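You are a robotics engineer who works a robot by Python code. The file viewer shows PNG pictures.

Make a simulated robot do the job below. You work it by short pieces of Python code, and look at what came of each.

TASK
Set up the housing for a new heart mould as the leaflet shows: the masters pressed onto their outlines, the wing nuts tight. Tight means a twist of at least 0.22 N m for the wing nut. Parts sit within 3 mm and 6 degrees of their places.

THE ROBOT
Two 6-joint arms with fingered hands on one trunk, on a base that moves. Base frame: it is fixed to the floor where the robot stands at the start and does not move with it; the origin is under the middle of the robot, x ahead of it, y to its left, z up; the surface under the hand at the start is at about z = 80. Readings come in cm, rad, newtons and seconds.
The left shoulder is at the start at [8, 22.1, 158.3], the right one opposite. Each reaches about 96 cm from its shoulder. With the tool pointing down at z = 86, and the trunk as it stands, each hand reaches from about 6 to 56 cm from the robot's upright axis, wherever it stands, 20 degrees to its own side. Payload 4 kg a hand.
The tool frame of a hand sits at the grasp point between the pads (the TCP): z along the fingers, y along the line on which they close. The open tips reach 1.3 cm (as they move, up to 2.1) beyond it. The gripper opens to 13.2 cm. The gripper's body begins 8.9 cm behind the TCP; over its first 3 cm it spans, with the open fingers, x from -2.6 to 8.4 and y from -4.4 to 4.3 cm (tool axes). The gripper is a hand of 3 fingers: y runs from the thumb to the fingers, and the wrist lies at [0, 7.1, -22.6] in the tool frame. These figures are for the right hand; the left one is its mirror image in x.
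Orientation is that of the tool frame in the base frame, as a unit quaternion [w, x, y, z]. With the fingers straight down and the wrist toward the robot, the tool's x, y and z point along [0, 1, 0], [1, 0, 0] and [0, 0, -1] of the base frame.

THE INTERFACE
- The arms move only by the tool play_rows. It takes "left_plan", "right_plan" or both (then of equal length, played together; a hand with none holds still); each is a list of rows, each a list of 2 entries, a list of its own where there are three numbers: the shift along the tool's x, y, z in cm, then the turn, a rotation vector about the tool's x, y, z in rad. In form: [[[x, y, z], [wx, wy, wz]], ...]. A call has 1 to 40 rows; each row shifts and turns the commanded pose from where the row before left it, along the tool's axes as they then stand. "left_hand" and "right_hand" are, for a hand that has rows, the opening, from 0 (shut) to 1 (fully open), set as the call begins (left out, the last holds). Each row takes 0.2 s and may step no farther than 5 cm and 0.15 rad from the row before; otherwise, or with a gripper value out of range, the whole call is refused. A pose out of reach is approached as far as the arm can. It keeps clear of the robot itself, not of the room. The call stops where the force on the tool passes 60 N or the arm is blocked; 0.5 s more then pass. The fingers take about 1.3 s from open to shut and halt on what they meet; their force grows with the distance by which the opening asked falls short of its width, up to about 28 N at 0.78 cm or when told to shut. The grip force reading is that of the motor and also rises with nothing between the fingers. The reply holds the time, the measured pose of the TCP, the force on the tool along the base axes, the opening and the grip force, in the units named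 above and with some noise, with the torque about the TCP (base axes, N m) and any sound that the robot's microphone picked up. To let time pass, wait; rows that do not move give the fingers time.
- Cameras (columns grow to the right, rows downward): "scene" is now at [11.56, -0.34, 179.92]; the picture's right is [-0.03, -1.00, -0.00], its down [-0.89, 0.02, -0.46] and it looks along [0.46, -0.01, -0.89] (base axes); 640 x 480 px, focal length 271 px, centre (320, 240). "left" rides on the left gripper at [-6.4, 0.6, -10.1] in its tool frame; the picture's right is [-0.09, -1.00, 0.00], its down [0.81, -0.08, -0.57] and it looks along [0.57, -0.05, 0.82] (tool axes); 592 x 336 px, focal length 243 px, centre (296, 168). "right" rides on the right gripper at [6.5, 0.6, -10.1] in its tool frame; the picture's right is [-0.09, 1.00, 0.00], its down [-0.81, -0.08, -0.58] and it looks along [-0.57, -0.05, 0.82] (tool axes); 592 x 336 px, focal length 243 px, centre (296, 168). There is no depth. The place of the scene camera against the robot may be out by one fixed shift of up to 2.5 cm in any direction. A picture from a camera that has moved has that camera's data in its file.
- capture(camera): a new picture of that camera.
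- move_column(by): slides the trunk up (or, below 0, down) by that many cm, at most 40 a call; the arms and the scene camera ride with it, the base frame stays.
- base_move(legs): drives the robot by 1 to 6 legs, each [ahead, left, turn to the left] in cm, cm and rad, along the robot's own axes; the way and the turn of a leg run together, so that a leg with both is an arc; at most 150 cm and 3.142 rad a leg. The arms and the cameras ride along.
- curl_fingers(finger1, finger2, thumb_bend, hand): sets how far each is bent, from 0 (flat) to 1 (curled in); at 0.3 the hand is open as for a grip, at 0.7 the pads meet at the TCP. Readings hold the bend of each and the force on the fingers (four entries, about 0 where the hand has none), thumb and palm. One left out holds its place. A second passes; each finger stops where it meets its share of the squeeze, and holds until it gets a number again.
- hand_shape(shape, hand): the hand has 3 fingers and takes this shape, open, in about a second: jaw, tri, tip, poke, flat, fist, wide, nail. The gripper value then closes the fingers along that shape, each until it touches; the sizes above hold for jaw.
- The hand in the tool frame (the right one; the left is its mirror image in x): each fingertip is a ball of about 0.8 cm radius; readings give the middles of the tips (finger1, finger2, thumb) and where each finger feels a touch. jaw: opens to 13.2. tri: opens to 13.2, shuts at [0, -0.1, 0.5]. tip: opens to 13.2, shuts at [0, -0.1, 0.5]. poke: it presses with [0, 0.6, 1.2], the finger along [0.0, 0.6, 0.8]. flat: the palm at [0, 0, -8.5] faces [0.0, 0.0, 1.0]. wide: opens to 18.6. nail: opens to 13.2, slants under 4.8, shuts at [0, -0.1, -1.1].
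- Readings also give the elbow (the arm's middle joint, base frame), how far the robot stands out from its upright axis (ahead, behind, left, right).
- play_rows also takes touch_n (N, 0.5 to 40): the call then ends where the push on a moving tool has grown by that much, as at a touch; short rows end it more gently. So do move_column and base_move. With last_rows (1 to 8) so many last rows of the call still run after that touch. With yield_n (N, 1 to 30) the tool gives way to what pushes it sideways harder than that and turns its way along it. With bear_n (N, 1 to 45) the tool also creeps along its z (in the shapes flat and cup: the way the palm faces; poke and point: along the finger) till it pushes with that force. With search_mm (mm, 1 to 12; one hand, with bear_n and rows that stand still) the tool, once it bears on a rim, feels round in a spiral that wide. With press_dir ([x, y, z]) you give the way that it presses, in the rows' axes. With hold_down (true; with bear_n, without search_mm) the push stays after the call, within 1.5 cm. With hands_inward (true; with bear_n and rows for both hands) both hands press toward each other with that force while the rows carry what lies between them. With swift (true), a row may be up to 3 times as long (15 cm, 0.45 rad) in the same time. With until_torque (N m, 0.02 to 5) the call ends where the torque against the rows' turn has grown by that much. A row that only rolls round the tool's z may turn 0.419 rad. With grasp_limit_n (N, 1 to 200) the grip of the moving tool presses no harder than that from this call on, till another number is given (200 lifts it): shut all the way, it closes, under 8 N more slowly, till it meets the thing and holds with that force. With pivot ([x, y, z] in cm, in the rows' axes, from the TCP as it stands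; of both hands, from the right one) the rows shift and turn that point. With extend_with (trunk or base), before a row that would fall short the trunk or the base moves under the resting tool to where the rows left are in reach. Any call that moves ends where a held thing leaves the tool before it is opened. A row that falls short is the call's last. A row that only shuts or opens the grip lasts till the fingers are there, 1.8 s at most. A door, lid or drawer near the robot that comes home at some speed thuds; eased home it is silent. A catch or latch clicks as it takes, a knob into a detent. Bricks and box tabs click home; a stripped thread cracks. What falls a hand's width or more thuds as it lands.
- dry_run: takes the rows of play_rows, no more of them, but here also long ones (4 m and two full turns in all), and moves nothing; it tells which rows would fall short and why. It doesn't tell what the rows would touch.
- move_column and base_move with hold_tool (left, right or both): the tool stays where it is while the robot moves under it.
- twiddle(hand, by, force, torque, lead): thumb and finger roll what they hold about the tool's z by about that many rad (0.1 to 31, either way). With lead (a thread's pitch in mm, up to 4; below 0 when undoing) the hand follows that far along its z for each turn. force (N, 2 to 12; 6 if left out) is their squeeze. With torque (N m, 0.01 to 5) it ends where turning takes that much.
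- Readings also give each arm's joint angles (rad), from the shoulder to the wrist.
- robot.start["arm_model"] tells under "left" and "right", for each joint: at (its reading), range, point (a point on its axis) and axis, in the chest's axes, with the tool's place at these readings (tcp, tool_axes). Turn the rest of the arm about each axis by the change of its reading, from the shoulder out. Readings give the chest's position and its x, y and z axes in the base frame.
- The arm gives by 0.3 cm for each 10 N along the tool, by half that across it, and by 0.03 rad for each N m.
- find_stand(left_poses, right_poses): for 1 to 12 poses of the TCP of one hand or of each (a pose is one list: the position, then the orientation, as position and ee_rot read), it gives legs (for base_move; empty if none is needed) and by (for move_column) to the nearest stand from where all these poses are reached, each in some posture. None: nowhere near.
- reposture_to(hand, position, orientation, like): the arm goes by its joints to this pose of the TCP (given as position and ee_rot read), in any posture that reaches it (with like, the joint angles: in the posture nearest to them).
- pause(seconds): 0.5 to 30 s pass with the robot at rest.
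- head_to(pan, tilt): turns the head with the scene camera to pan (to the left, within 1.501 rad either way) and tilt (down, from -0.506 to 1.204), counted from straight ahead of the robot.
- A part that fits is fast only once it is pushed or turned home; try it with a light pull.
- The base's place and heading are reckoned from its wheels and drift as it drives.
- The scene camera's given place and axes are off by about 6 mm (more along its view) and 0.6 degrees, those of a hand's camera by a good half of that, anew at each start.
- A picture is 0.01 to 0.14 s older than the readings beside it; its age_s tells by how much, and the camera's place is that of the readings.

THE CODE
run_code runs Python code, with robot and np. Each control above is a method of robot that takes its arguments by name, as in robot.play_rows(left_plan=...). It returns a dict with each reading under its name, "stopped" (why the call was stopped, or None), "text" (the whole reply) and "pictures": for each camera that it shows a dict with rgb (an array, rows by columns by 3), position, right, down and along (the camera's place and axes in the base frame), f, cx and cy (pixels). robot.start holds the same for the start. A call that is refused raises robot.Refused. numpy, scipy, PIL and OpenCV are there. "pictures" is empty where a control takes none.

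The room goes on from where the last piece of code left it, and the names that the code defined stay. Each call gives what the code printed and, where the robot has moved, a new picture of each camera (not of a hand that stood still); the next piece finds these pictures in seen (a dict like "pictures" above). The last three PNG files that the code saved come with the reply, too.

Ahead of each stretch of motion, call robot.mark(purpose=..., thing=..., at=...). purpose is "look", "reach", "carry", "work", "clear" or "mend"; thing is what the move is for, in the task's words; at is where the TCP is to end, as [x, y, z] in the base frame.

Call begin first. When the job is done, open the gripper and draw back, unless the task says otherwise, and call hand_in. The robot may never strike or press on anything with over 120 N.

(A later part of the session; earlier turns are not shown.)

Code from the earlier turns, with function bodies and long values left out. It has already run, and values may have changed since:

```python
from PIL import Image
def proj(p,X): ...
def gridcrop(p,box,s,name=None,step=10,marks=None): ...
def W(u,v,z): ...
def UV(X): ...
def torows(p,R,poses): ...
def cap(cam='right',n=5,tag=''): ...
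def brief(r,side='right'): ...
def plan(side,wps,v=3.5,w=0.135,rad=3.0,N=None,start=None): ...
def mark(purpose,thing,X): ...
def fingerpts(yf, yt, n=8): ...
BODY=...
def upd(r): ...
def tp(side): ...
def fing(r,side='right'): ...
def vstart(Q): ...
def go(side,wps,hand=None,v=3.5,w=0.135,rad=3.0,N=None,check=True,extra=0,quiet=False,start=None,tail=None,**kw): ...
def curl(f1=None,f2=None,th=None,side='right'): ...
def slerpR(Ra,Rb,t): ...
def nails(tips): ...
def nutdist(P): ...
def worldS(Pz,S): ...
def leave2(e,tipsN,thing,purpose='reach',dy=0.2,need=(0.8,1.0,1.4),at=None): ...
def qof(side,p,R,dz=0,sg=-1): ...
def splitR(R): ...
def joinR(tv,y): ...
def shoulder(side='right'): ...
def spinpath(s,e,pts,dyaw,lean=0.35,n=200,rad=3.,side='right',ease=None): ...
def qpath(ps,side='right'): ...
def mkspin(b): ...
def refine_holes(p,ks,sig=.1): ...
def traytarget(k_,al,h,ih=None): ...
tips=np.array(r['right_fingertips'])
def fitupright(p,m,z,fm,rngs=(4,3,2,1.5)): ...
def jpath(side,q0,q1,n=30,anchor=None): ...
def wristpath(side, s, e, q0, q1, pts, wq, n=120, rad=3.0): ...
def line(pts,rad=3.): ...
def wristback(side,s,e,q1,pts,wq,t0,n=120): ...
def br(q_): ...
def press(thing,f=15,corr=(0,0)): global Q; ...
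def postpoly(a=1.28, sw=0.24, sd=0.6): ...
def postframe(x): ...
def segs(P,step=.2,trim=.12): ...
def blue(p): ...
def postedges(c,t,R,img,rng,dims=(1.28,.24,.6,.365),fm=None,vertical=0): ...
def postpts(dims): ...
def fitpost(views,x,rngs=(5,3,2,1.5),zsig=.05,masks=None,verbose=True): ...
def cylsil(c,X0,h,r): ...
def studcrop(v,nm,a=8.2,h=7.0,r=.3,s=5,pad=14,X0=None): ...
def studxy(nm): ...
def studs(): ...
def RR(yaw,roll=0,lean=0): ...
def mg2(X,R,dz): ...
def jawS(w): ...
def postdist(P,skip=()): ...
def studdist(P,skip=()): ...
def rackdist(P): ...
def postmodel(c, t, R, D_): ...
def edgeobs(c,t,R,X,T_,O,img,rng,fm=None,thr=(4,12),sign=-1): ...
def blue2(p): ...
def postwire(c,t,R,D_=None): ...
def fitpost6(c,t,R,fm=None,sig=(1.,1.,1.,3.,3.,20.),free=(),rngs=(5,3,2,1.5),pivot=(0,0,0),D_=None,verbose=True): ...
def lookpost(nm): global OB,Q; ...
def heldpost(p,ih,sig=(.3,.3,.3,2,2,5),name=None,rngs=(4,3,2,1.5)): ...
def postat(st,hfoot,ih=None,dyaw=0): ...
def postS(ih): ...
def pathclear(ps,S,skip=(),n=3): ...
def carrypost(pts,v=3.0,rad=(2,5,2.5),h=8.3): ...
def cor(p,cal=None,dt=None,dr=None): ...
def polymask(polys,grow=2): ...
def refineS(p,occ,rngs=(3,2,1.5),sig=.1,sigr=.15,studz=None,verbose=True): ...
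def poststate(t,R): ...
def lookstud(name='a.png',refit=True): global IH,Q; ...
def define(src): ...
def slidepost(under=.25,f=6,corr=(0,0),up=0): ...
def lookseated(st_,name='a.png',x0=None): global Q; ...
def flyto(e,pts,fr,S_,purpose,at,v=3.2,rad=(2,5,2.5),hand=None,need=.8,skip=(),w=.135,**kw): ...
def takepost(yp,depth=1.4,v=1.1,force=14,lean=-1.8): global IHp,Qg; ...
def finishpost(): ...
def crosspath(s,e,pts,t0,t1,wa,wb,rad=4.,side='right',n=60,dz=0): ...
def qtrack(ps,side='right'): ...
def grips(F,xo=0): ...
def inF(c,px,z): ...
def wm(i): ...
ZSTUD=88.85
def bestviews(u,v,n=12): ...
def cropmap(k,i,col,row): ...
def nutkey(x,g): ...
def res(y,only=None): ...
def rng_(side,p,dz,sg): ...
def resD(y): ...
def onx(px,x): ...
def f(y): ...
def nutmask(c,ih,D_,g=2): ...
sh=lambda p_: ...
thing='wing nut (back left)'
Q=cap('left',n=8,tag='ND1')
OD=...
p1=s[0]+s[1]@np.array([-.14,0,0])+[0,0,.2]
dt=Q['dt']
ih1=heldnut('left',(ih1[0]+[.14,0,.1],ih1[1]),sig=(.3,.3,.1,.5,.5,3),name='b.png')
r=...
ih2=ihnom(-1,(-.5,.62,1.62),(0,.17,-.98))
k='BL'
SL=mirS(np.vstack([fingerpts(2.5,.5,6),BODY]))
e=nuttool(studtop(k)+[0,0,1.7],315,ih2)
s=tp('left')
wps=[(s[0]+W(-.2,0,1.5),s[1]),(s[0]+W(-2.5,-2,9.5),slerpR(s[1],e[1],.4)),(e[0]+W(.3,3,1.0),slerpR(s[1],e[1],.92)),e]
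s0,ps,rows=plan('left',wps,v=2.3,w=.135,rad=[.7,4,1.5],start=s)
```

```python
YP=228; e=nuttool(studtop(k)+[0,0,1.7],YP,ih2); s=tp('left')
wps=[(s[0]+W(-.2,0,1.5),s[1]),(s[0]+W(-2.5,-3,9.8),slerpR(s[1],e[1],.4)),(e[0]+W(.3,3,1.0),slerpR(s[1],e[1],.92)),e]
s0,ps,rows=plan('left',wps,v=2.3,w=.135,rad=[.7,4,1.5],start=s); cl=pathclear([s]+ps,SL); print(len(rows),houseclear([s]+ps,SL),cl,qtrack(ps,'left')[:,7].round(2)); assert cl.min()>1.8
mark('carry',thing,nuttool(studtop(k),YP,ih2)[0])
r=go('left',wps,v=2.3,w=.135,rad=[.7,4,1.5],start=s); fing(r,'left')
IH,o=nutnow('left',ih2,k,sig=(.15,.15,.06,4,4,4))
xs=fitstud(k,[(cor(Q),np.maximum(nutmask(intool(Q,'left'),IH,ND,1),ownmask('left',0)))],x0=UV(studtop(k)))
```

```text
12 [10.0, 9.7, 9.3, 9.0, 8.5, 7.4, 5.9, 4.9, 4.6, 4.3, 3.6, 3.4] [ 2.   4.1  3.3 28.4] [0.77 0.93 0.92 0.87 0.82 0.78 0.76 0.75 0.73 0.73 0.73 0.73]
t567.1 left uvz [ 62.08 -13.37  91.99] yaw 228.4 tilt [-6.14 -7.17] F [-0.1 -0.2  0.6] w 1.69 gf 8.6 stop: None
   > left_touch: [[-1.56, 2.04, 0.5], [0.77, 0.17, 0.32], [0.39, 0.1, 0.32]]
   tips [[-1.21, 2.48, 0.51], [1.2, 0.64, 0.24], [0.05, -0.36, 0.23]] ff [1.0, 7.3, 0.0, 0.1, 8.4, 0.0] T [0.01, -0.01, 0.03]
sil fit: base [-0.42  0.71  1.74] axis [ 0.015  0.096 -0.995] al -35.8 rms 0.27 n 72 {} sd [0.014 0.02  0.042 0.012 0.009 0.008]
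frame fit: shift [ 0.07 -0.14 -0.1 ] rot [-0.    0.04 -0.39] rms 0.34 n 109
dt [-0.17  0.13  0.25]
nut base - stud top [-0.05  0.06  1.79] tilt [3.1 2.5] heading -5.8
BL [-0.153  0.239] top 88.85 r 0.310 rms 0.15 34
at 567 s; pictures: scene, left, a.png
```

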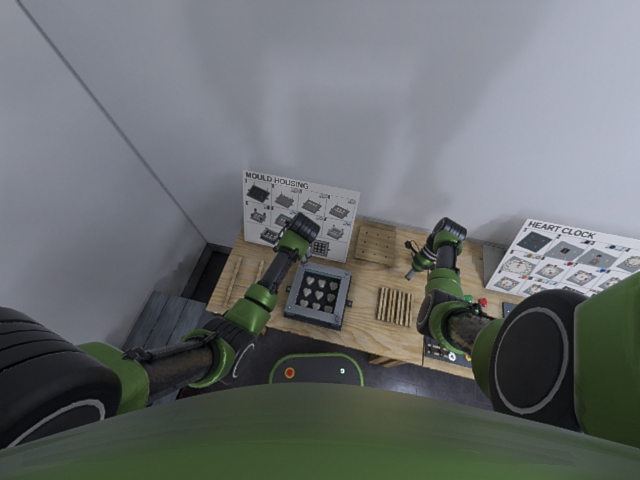

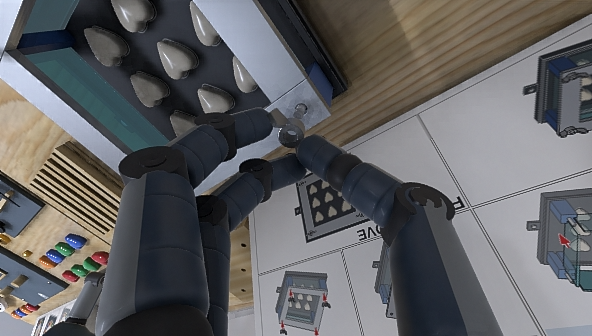

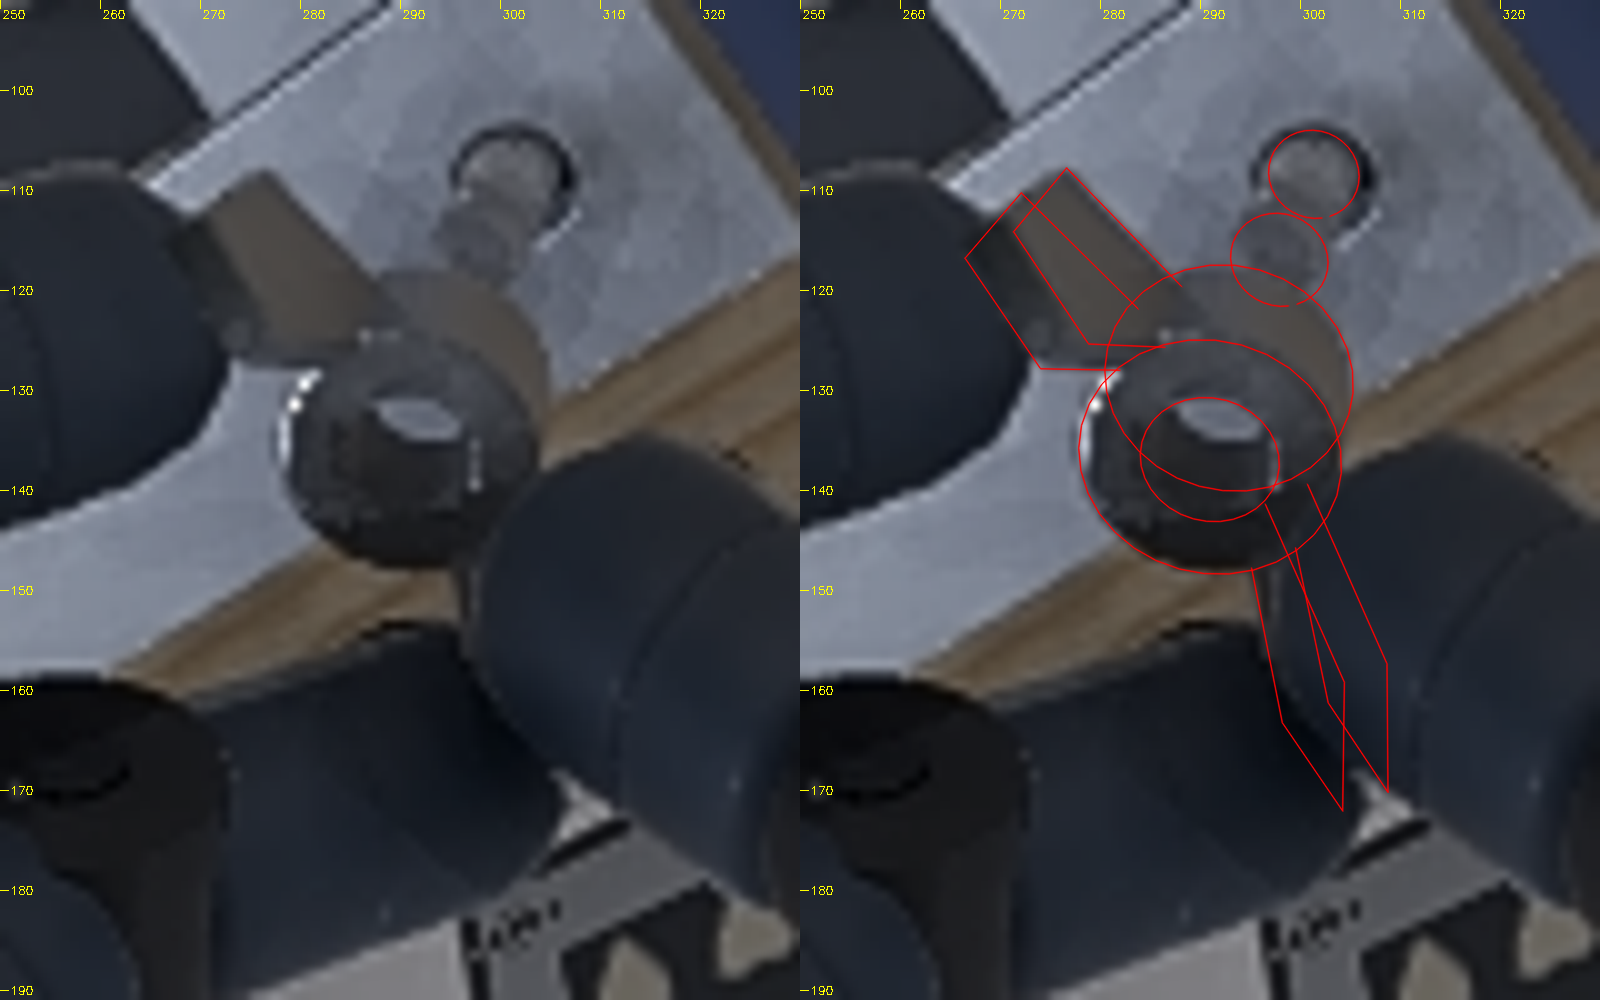

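```python
dt=Q['dt']; Q=cap('left',n=24,tag='S2'); Q['dt']=dt; cw=cor(Q)
E_=dict(Q); E_['rgb']=np.clip((Q['rgb'].astype(float)-70)*3,0,255).astype(np.uint8)
bx=(284,96,316,128); th_=np.linspace(0,2*np.pi,37); C_=np.c_[np.cos(th_),np.sin(th_),0*th_]
mk=[proj(cw,studtop(k)+C_*.2+[0,0,.08]),proj(cw,studtop(k)+C_*.3-[0,0,.07]),proj(cw,studtop(k)+C_*.4-[0,0,1.37])]
Image.fromarray(np.hstack([gridcrop(E_,bx,24,None),gridcrop(E_,bx,24,None,marks=mk)])).save('a.png')
```

```text
at 567 s; pictures: a.png
```

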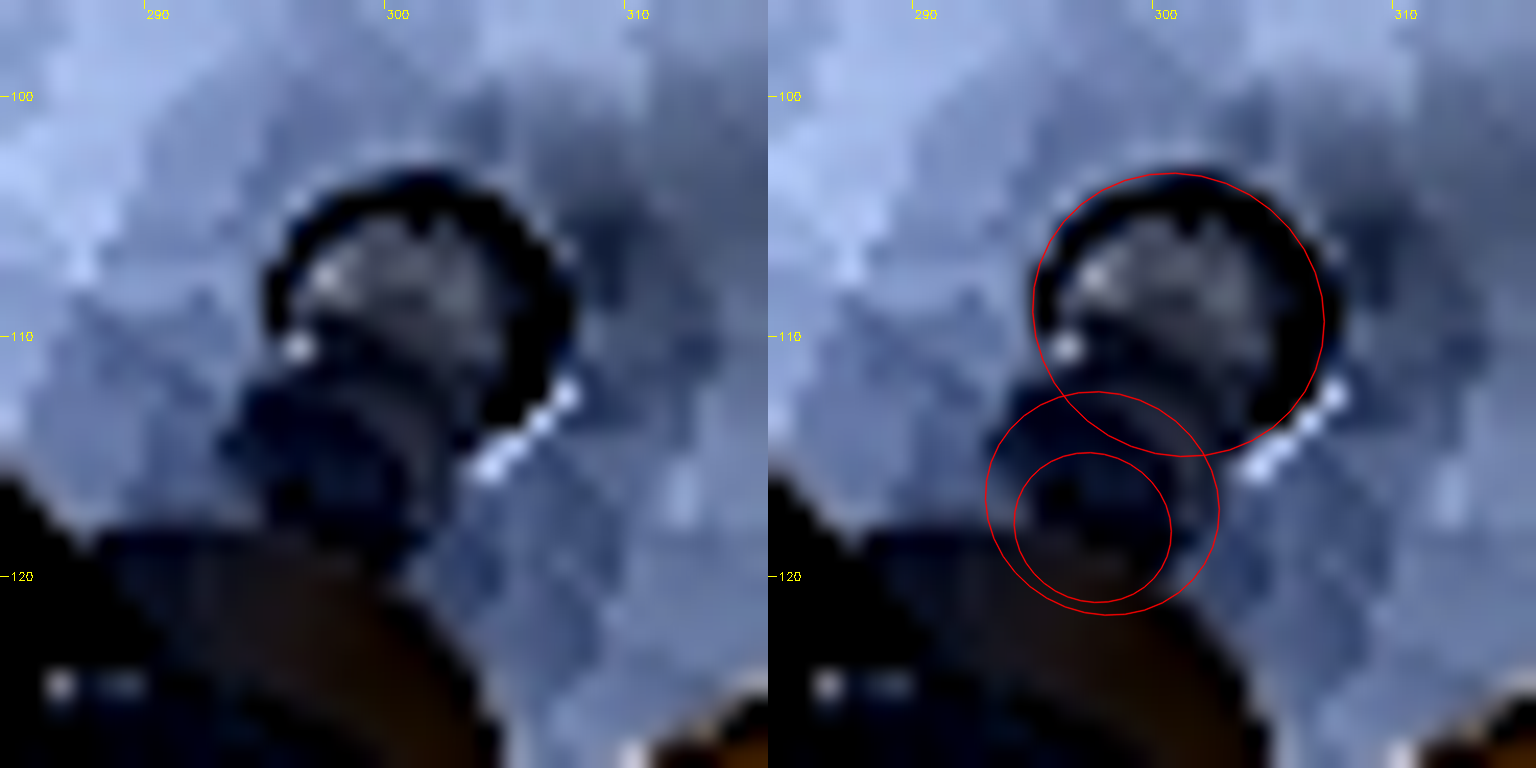

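```python
IH=(IH[0]+np.array([-.025,0,-.05]),IH[1]); s=vstart(Q); ps=[nuttool(studtop(k)+[0,0,h_],YP,IH) for h_ in (1.5,1.0,.6,.35)]
r=upd(robot.play_rows(left_plan=torows(*s,ps),touch_n=2)); brief(r,'left'); fing(r,'left')
IH2,o=nutnow('left',IH,k,sig=(.08,.08,.02,2,2,2))
```

```text
t568.3 left uvz [ 62.12 -13.59  90.64] yaw 227.7 tilt [-3.45 -4.66] F [-0.4 -0.4 -0.2] w 1.69 gf 8.0 stop: None
   > left_touch: [[-1.61, 2.03, 0.49], [0.81, 0.18, 0.31], [0.36, 0.15, 0.3]]
   tips [[-1.21, 2.48, 0.51], [1.2, 0.64, 0.24], [0.05, -0.36, 0.23]] ff [1.0, 7.5, 0.1, 0.0, 8.4, 0.0] T [-0.01, 0.02, -0.05]
sil fit: base [-0.45  0.71  1.69] axis [ 0.02   0.095 -0.995] al -35.9 rms 0.27 n 73 {} sd [0.009 0.01  0.019 0.014 0.01  0.008]
frame fit: shift [ 0.01 -0.04 -0.02] rot [-0.07 -0.   -0.07] rms 0.36 n 77
dt [-0.18  0.17  0.27]
nut base - stud top [ 0.03 -0.02  0.44] tilt [ 0.6 -0.1] heading -6.3
at 568 s; pictures: scene, left, a.png
```

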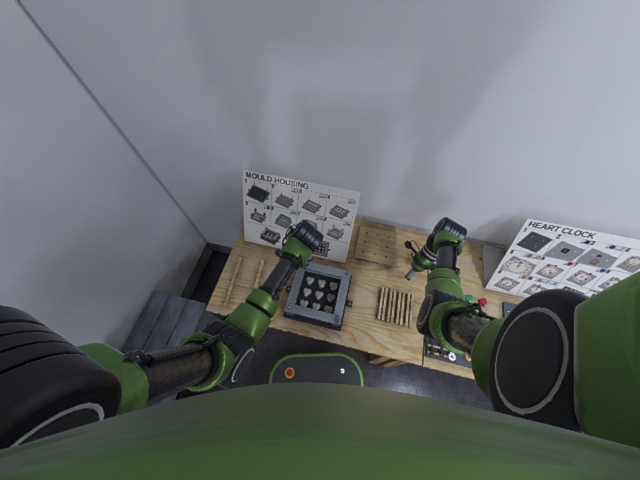

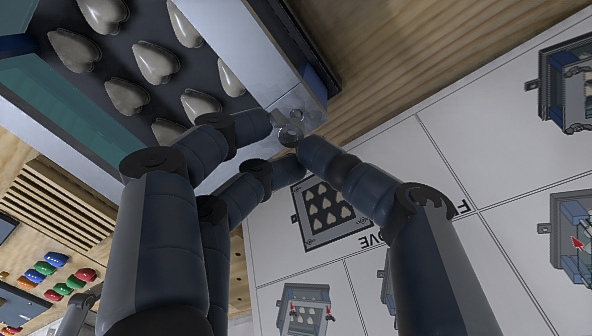

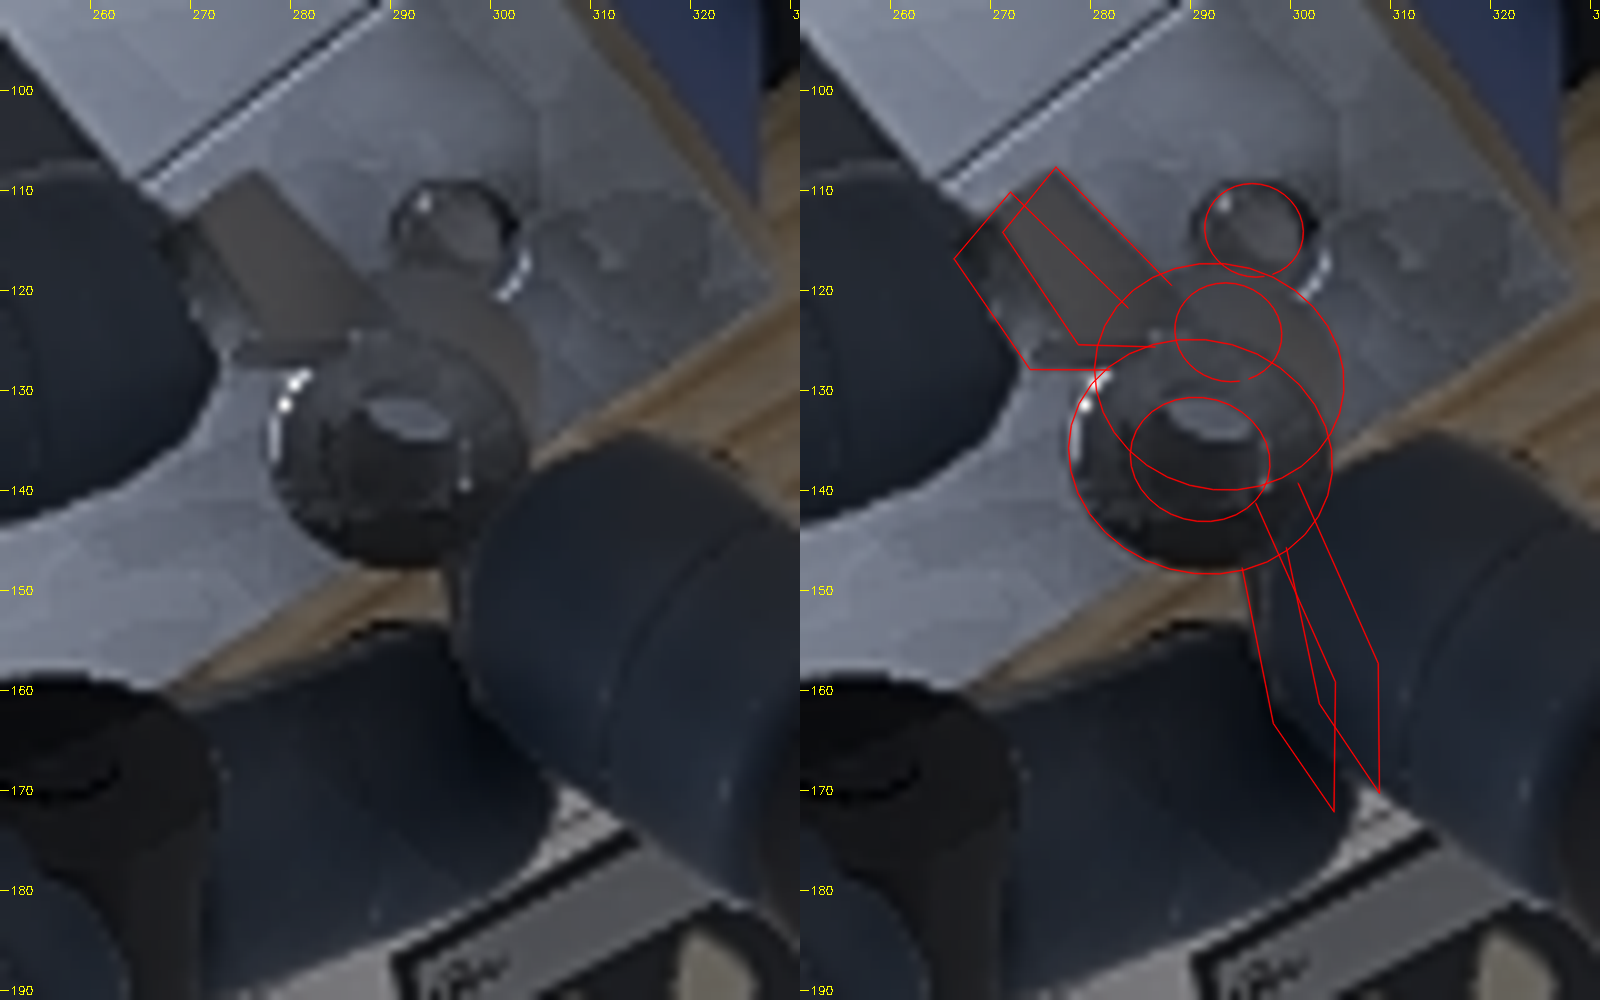

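```python
IH=IH2; s=vstart(Q); ps=[nuttool(studtop(k)+[0,0,h_],YP,IH) for h_ in (.25,.12,.02,-.08,-.18,-.3,-.44,-.58,-.72,-.8)]
r=upd(robot.play_rows(left_plan=torows(*s,ps),touch_n=2.2)); brief(r,'left'); fing(r,'left')
IH3,o=nutnow('left',IH,k,sig=(.08,.08,.03,3,3,3))
```

```text
t569.7 left uvz [ 61.99 -13.49  90.38] yaw 228.0 tilt [-2.62 -4.8 ] F [-0.3 -0.  -0.5] w 1.66 gf 8.6 stop: stopped in row 5 (left hand): the force on the tool changed by as much as was asked; the commanded pose now lies on the row's line, as far along as the tool got
   > left_touch: [[-1.58, 2.0, 0.5], [0.81, 0.22, 0.25], [0.39, 0.09, 0.31]]
   > stopped in row 5 (left hand): the force on the tool changed by as much as was asked; the commanded pose now lies on the row's line, as far along as the tool got
   tips [[-1.21, 2.48, 0.51], [1.2, 0.64, 0.24], [0.05, -0.36, 0.23]] ff [1.0, 7.6, 0.0, 0.0, 8.6, 0.0] T [0.0, -0.02, 0.01]
sil fit: base [-0.49  0.75  1.69] axis [ 0.078  0.09  -0.993] al -35.9 rms 0.30 n 58 {} sd [0.013 0.014 0.028 0.02  0.012 0.01 ]
frame fit: shift [-0.05  0.01  0.  ] rot [-0.07  0.   -0.14] rms 0.36 n 71
dt [-0.12  0.16  0.26]
nut base - stud top [-0.07  0.06  0.16] tilt [ 2.5 -2. ] heading -6.2
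at 570 s; pictures: scene, a.png
```

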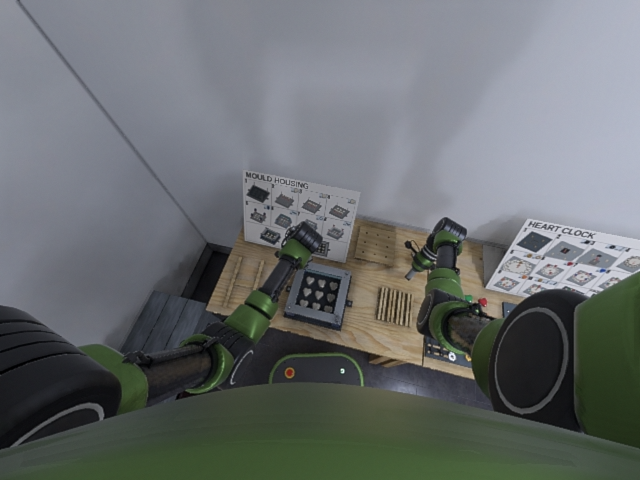

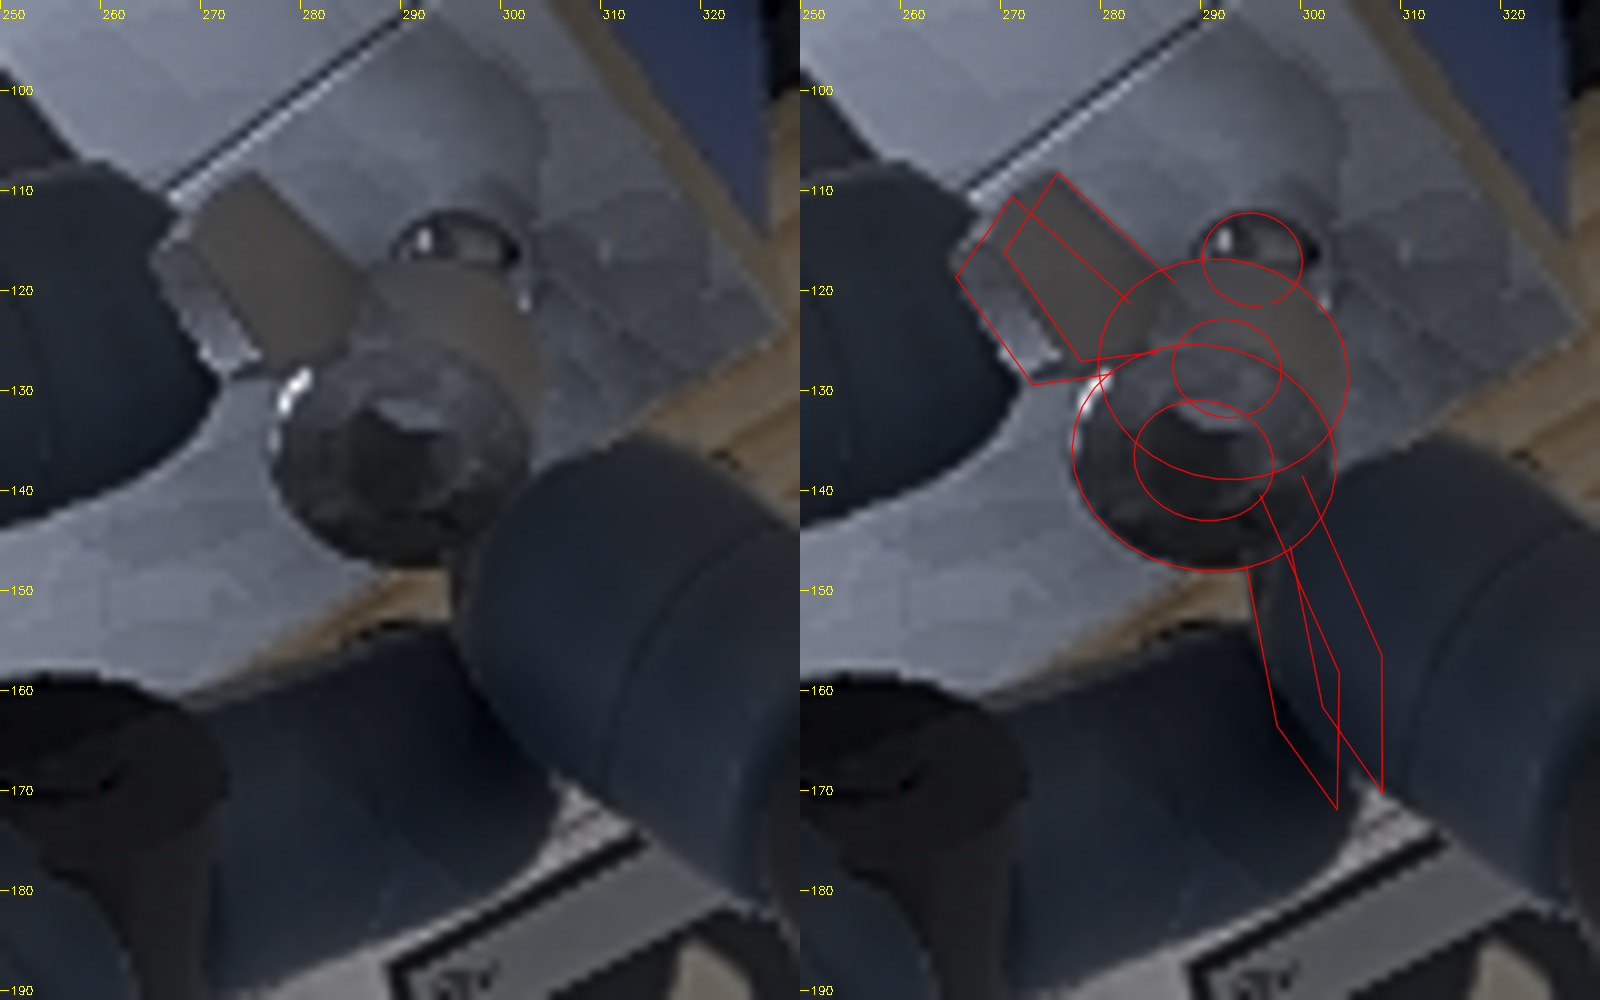

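```python
IH=IH3; s=vstart(Q); hs=(.2,.2,.12,.05,-.02,-.09,-.17,-.27,-.4,-.55,-.7)
ps=[nuttool(studtop(k)+W(-.005,.0,h_),YP+min(i,6)*1.0,IH) for i,h_ in enumerate(hs)]
r=upd(robot.play_rows(left_plan=torows(*s,ps),touch_n=2.2)); brief(r,'left'); fing(r,'left')
IH4,o=nutnow('left',IH,k,sig=(.08,.08,.03,3,3,3))
```

```text
t571.6 left uvz [ 61.94 -13.44  90.38] yaw 232.2 tilt [ 0.32 -6.86] F [0.8 0.6 1.2] w 1.68 gf 9.6 stop: stopped in row 7 (left hand): the force on the tool changed by as much as was asked; the commanded pose now lies on the row's line, as far along as the tool got
   > left_touch: [[-1.63, 2.01, 0.45], [0.8, 0.23, 0.17], [0.38, 0.07, 0.31]]
   > stopped in row 7 (left hand): the force on the tool changed by as much as was asked; the commanded pose now lies on the row's line, as far along as the tool got
   tips [[-1.21, 2.48, 0.51], [1.2, 0.64, 0.24], [0.05, -0.36, 0.23]] ff [0.8, 7.9, 0.0, 0.0, 9.5, 0.1] T [0.03, -0.01, 0.01]
sil fit: base [-0.56  0.75  1.68] axis [ 0.138  0.088 -0.986] al -34.8 rms 0.30 n 46 {} sd [0.016 0.015 0.028 0.034 0.013 0.011]
frame fit: shift [0.05 0.03 0.07] rot [-0.07 -0.01 -0.25] rms 0.38 n 70
dt [-0.17  0.13  0.19]
nut base - stud top [-0.11 -0.01  0.09] tilt [ 2.9 -2. ] heading -3.2
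at 572 s; pictures: scene, left, a.png
```

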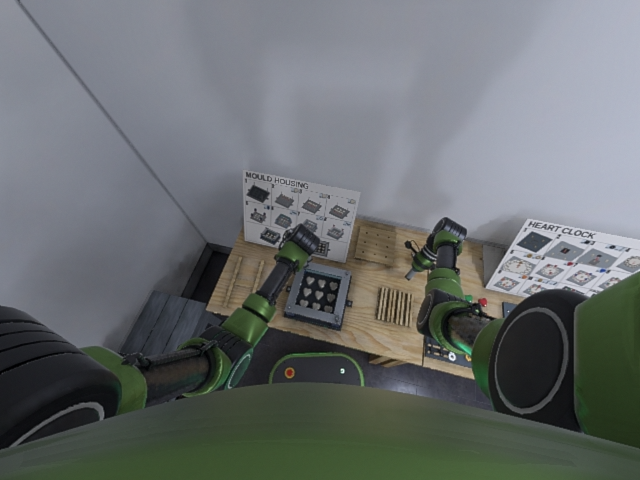

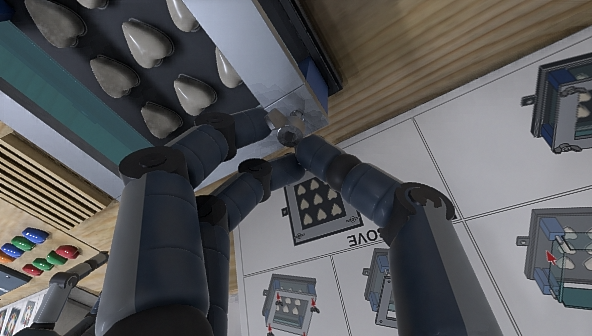

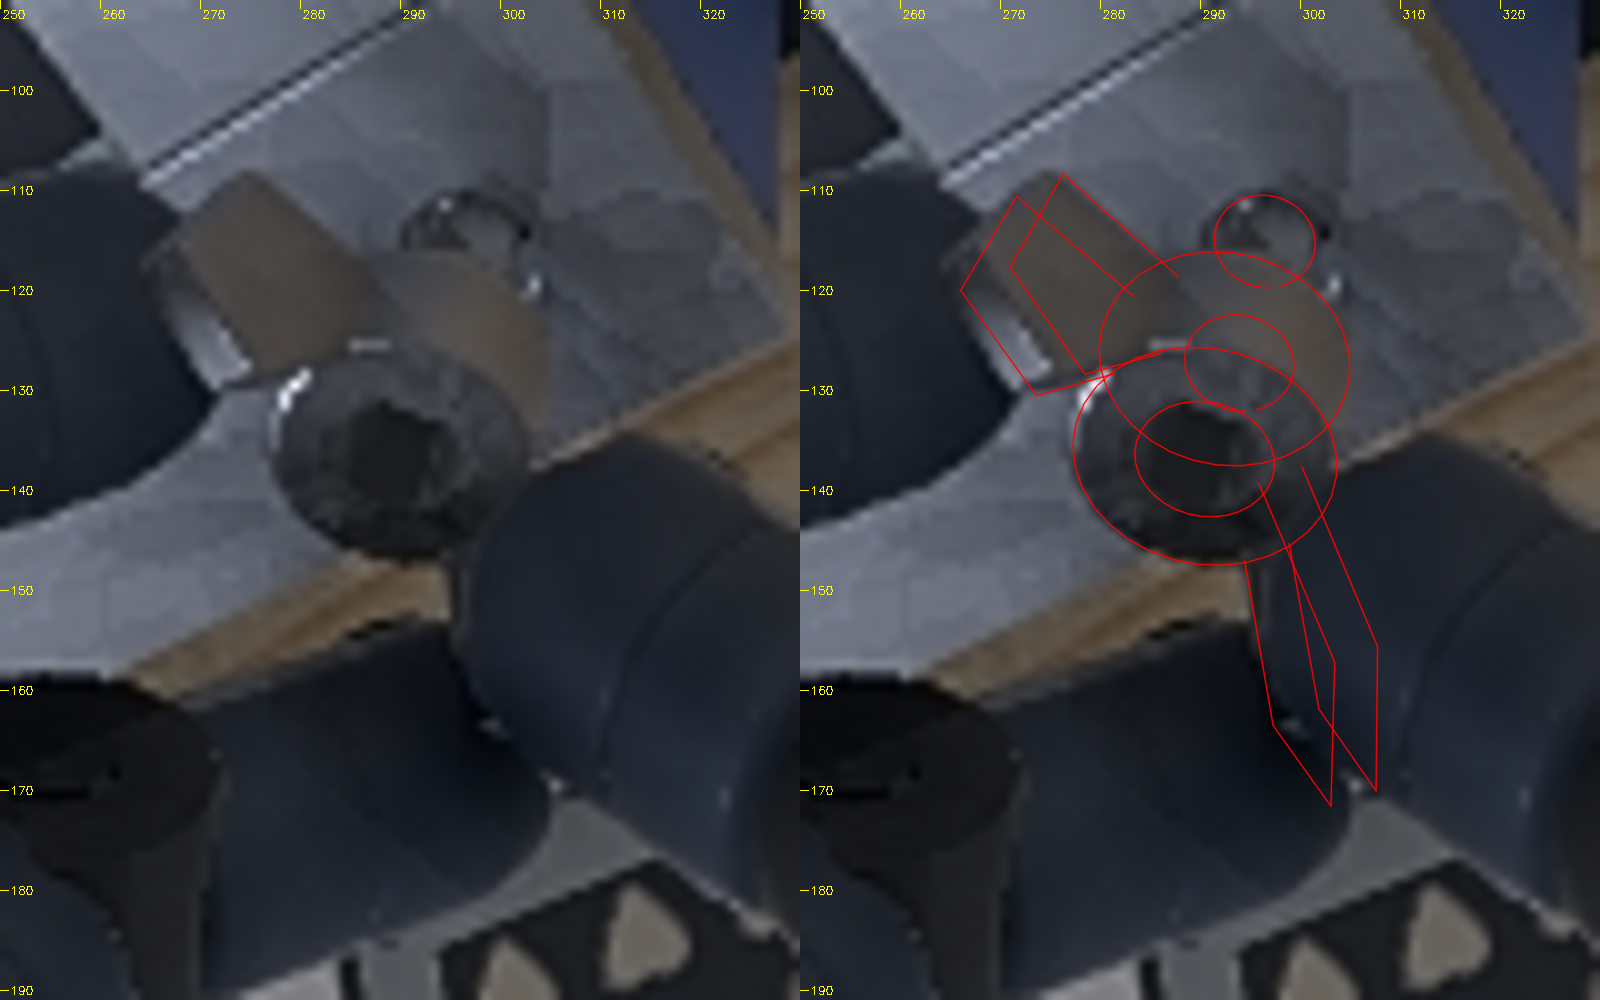

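```python
IH=IH4; s=vstart(Q); z_=o[0][2]-ZSTUD; b0=UV(o[0]-studtop(k))[:2]
path=[b0*.6,b0*.2,(.03,0),(.07,.02),(.04,.07),(-.02,.07),(-.05,.01),(-.02,-.06),(.04,-.06),(.05,-.01),(.01,0)]
ps=[]
for i,d_ in enumerate(path):
    R=slerpR(s[1],nuttool(studtop(k),232,IH)[1],min(1,(i+1)/4)); ps.append((studtop(k)+W(d_[0],d_[1],z_)-R@IH[0],R))
pd=[float(x) for x in s[1].T@np.array([0,0,-1.])]
r=upd(robot.play_rows(left_plan=torows(*s,ps),bear_n=1.3,press_dir=pd)); brief(r,'left'); fing(r,'left')
IH5,o=nutnow('left',IH,k,sig=(.08,.08,.03,3,3,3))
```

```text
t574.0 left uvz [ 62.01 -13.38  90.23] yaw 232.3 tilt [ 3.22 -8.63] F [0.2 0.8 1.4] w 1.64 gf 9.7 stop: None
   > left_touch: [[-1.59, 2.07, 0.39], [0.82, 0.29, 0.22], [0.33, 0.19, 0.35]]
   tips [[-1.21, 2.48, 0.51], [1.15, 0.73, 0.26], [0.01, -0.28, 0.19]] ff [0.6, 8.2, 0.1, 0.0, 10.1, 0.0] T [0.02, 0.09, 0.04]
sil fit: base [-0.62  0.82  1.66] axis [ 0.193  0.06  -0.979] al -34.0 rms 0.23 n 48 {} sd [0.017 0.015 0.028 0.03  0.01  0.01 ]
frame fit: shift [ 0.03  0.04 -0.05] rot [-0.05 -0.03 -0.17] rms 0.34 n 72
dt [-0.2   0.09  0.24]
nut base - stud top [-0.08 -0.06 -0.03] tilt [ 3.5 -0.8] heading -4.1
at 574 s; pictures: scene, left, a.png
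```

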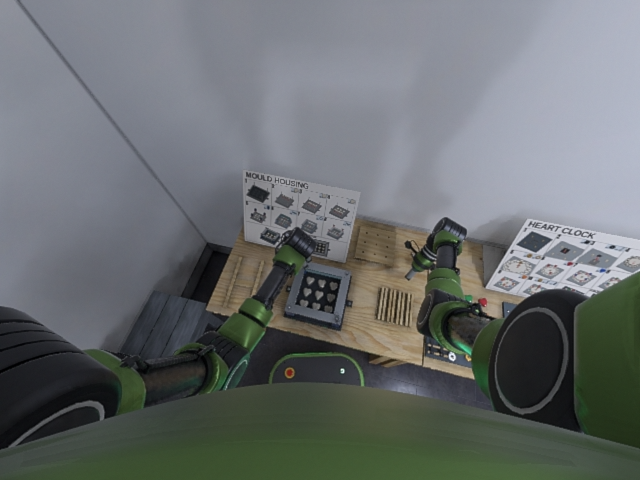

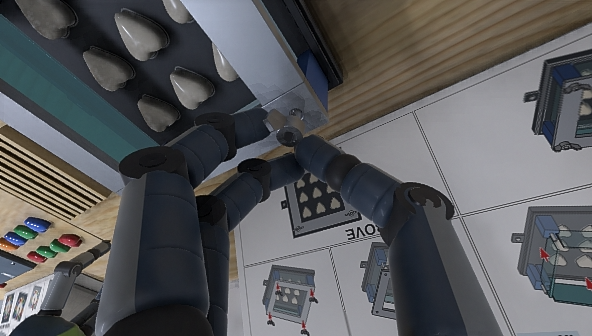

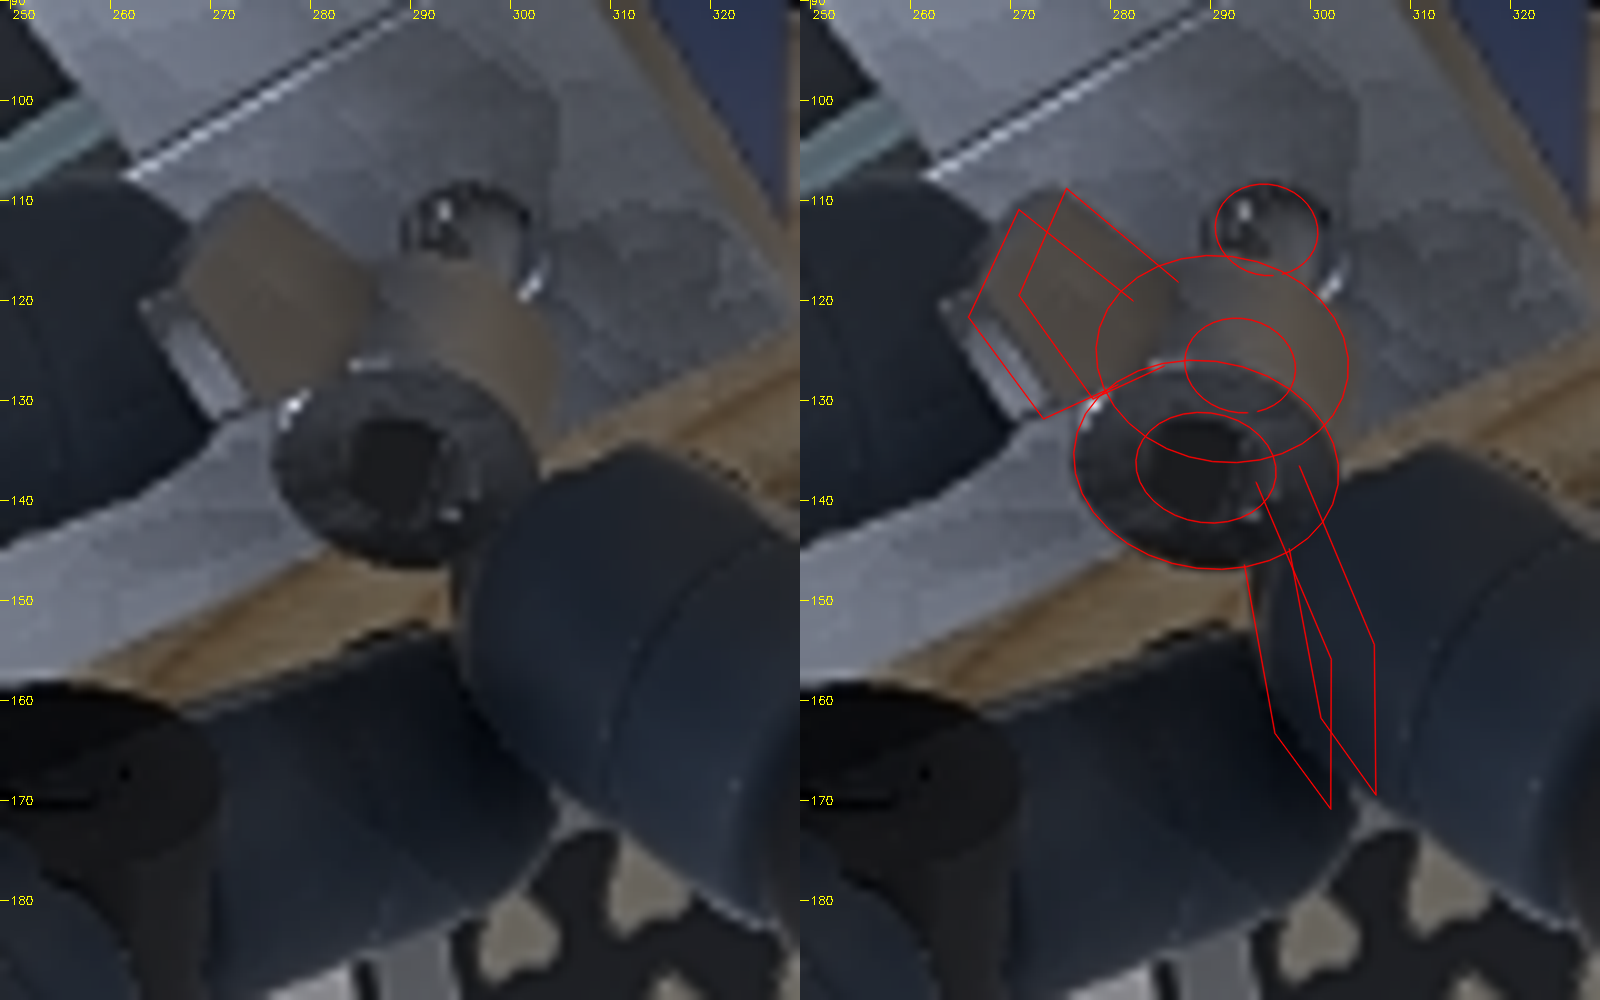

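```python
define('''
def aboutpinch(ih0,t0,ih1,t1):
    """in-hand pose with the turn of ih1, keeping the pinched point of the wing between the two tips"""
    p0=(t0[1]+t0[2])/2; p1=(t1[1]+t1[2])/2; loc=ih0[1].T@(p0-ih0[0]); return p1-ih1[1]@loc,ih1[1]
''')
t0=np.array([[-1.21,2.48,.51],[1.2,.64,.24],[.05,-.36,.23]]); IHp=aboutpinch(IH2,t0,IH5,tips('left')); print(IHp[0].round(2),IH5[0].round(2))
IH=((IHp[0]+IH5[0])/2,IH5[1]); s=vstart(Q); e=nuttool(studtop(k)+[0,0,.4],232,IH)
mark('mend',thing,e[0])
ps=[(s[0]+[0,0,.3],s[1]),((s[0]+e[0])/2+[0,0,.35],slerpR(s[1],e[1],.6)),(e[0]+[0,0,.12],e[1]),e]
r=upd(robot.play_rows(left_plan=torows(*s,ps))); brief(r,'left'); fing(r,'left')
IH6,o=nutnow('left',IHp,k,sig=(.1,.1,.02,3,3,3))
E_=dict(Q); E_['rgb']=np.clip((Q['rgb'].astype(float)-40)*2.5,0,255).astype(np.uint8); cw=cor(Q)
bx=(260,100,312,152); mk=nutwire(cw,*o)+[proj(cw,studtop(k)+C_*.2+[0,0,.08]),proj(cw,studtop(k)+C_*.4-[0,0,1.37])]
Image.fromarray(np.hstack([gridcrop(E_,bx,15,None),gridcrop(E_,bx,15,None,marks=mk)])).save('a.png')
```

```text
[-0.75  0.81  1.45] [-0.62  0.82  1.66]
t575.4 left uvz [ 62.19 -13.42  90.59] yaw 231.6 tilt [ 6.79 -9.71] F [ 0.3  0.7 -0.8] w 1.64 gf 9.1 stop: None
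   > left_touch: [[-1.66, 2.05, 0.33], [0.83, 0.24, 0.18], [0.37, 0.17, 0.29]]
   tips [[-1.21, 2.48, 0.51], [1.15, 0.73, 0.26], [0.01, -0.28, 0.19]] ff [1.1, 8.0, 0.0, 0.1, 9.2, 0.1] T [0.04, 0.03, 0.0]
sil fit: base [-0.71  0.83  1.46] axis [ 0.184  0.065 -0.981] al -35.4 rms 0.25 n 43 {} sd [0.017 0.013 0.019 0.028 0.012 0.011]
frame fit: shift [ 0.07 -0.04 -0.02] rot [-0.   -0.04 -0.24] rms 0.35 n 79
dt [-0.27  0.12  0.27]
nut base - stud top [ 0.02 -0.01  0.49] tilt [-0.8  0.3] heading -3.1
at 575 s; pictures: scene, left, a.png
```

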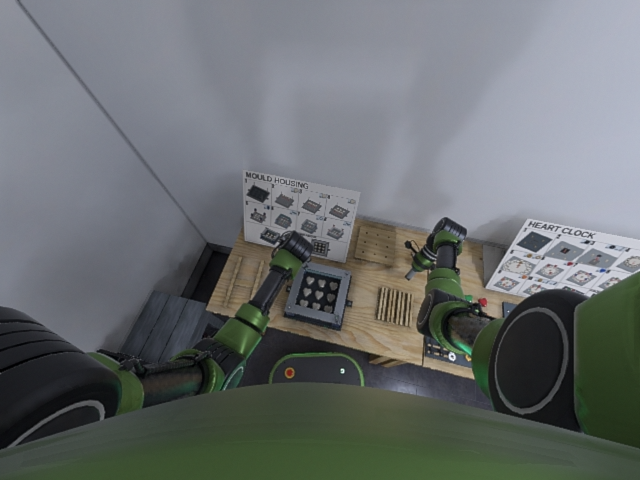

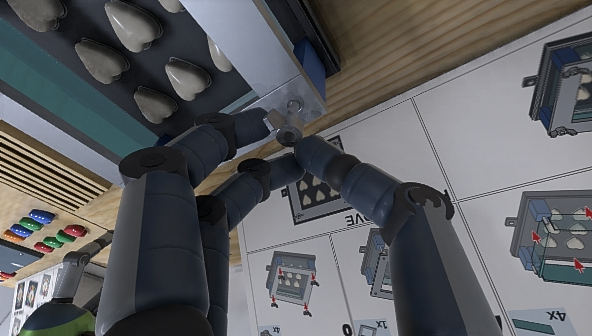

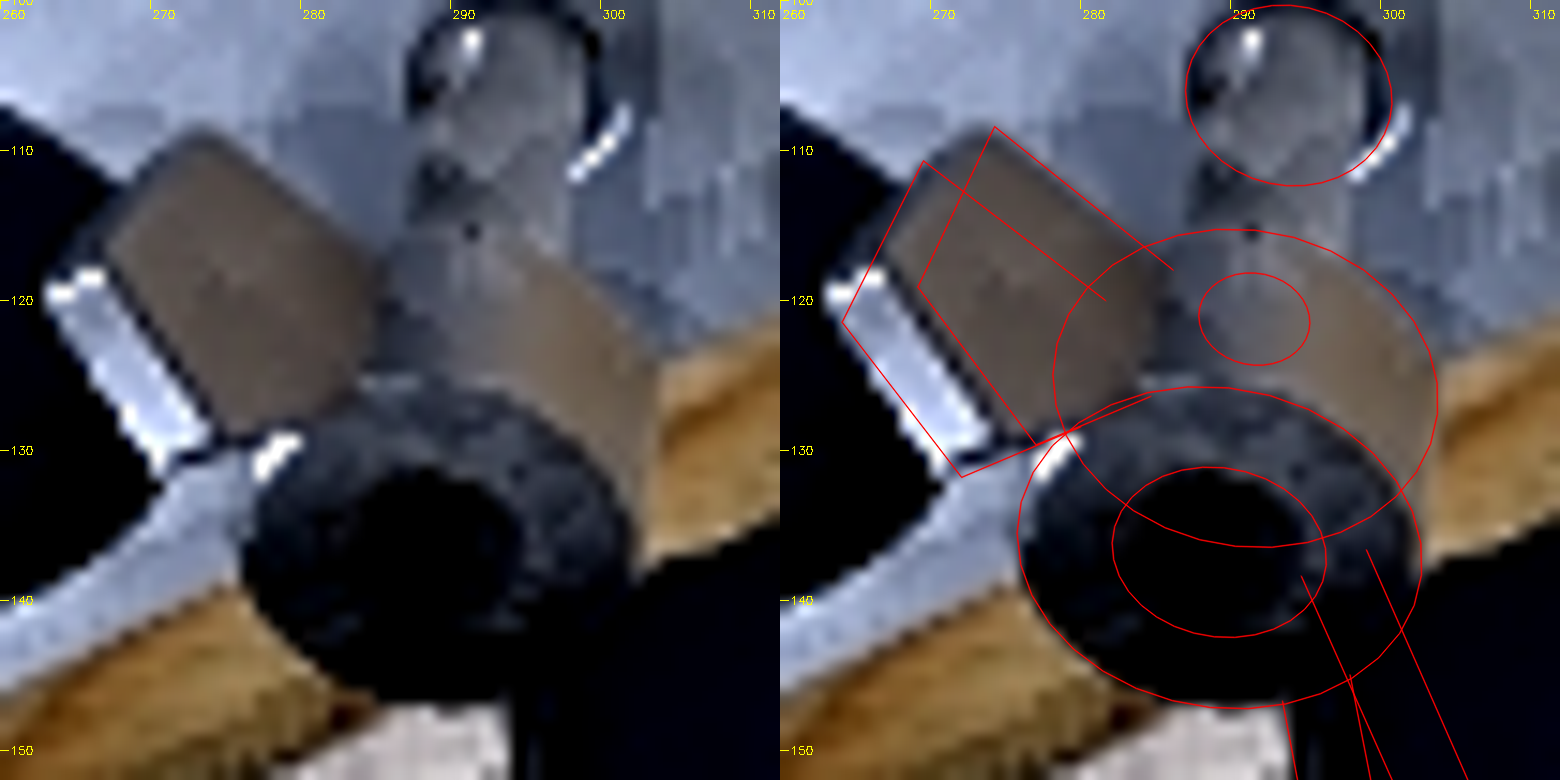

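```python
IH=IH6; s=vstart(Q); hs=(.35,.25,.18,.11,.04,-.04,-.14,-.26,-.4,-.54,-.66)
ps=[(s[0]+W(.01,0,h_-.49),s[1]) for h_ in hs]
mark('carry',thing,ps[-1][0])
r=upd(robot.play_rows(left_plan=torows(*s,ps),touch_n=2.0)); brief(r,'left'); fing(r,'left')
IH7,o=nutnow('left',IH,k,sig=(.08,.08,.03,3,3,3))
```

```text
t576.9 left uvz [ 62.08 -13.43  90.4 ] yaw 231.7 tilt [ 6.75 -9.77] F [ 1.1 -0.5  0.2] w 1.64 gf 9.5 stop: stopped in row 5 (left hand): the force on the tool changed by as much as was asked; the commanded pose now lies on the row's line, as far along as the tool got
   > left_touch: [[-1.6, 1.96, 0.36], [0.79, 0.31, 0.18], [0.37, 0.16, 0.27]]
   > stopped in row 5 (left hand): the force on the tool changed by as much as was asked; the commanded pose now lies on the row's line, as far along as the tool got
   tips [[-1.21, 2.48, 0.51], [1.15, 0.73, 0.26], [-0.05, -0.33, 0.13]] ff [1.1, 8.3, 0.0, 0.0, 9.2, 0.0] T [0.0, 0.01, 0.0]
sil fit: base [-0.69  0.83  1.45] axis [ 0.202  0.082 -0.976] al -35.7 rms 0.26 n 41 {} sd [0.018 0.016 0.027 0.028 0.011 0.012]
frame fit: shift [-0.1  -0.05  0.04] rot [-0.11 -0.03 -0.17] rms 0.35 n 76
dt [-0.17  0.17  0.22]
nut base - stud top [0.03 0.02 0.27] tilt [-0.5 -1.1] heading -2.8
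at 577 s; pictures: scene, a.png
```

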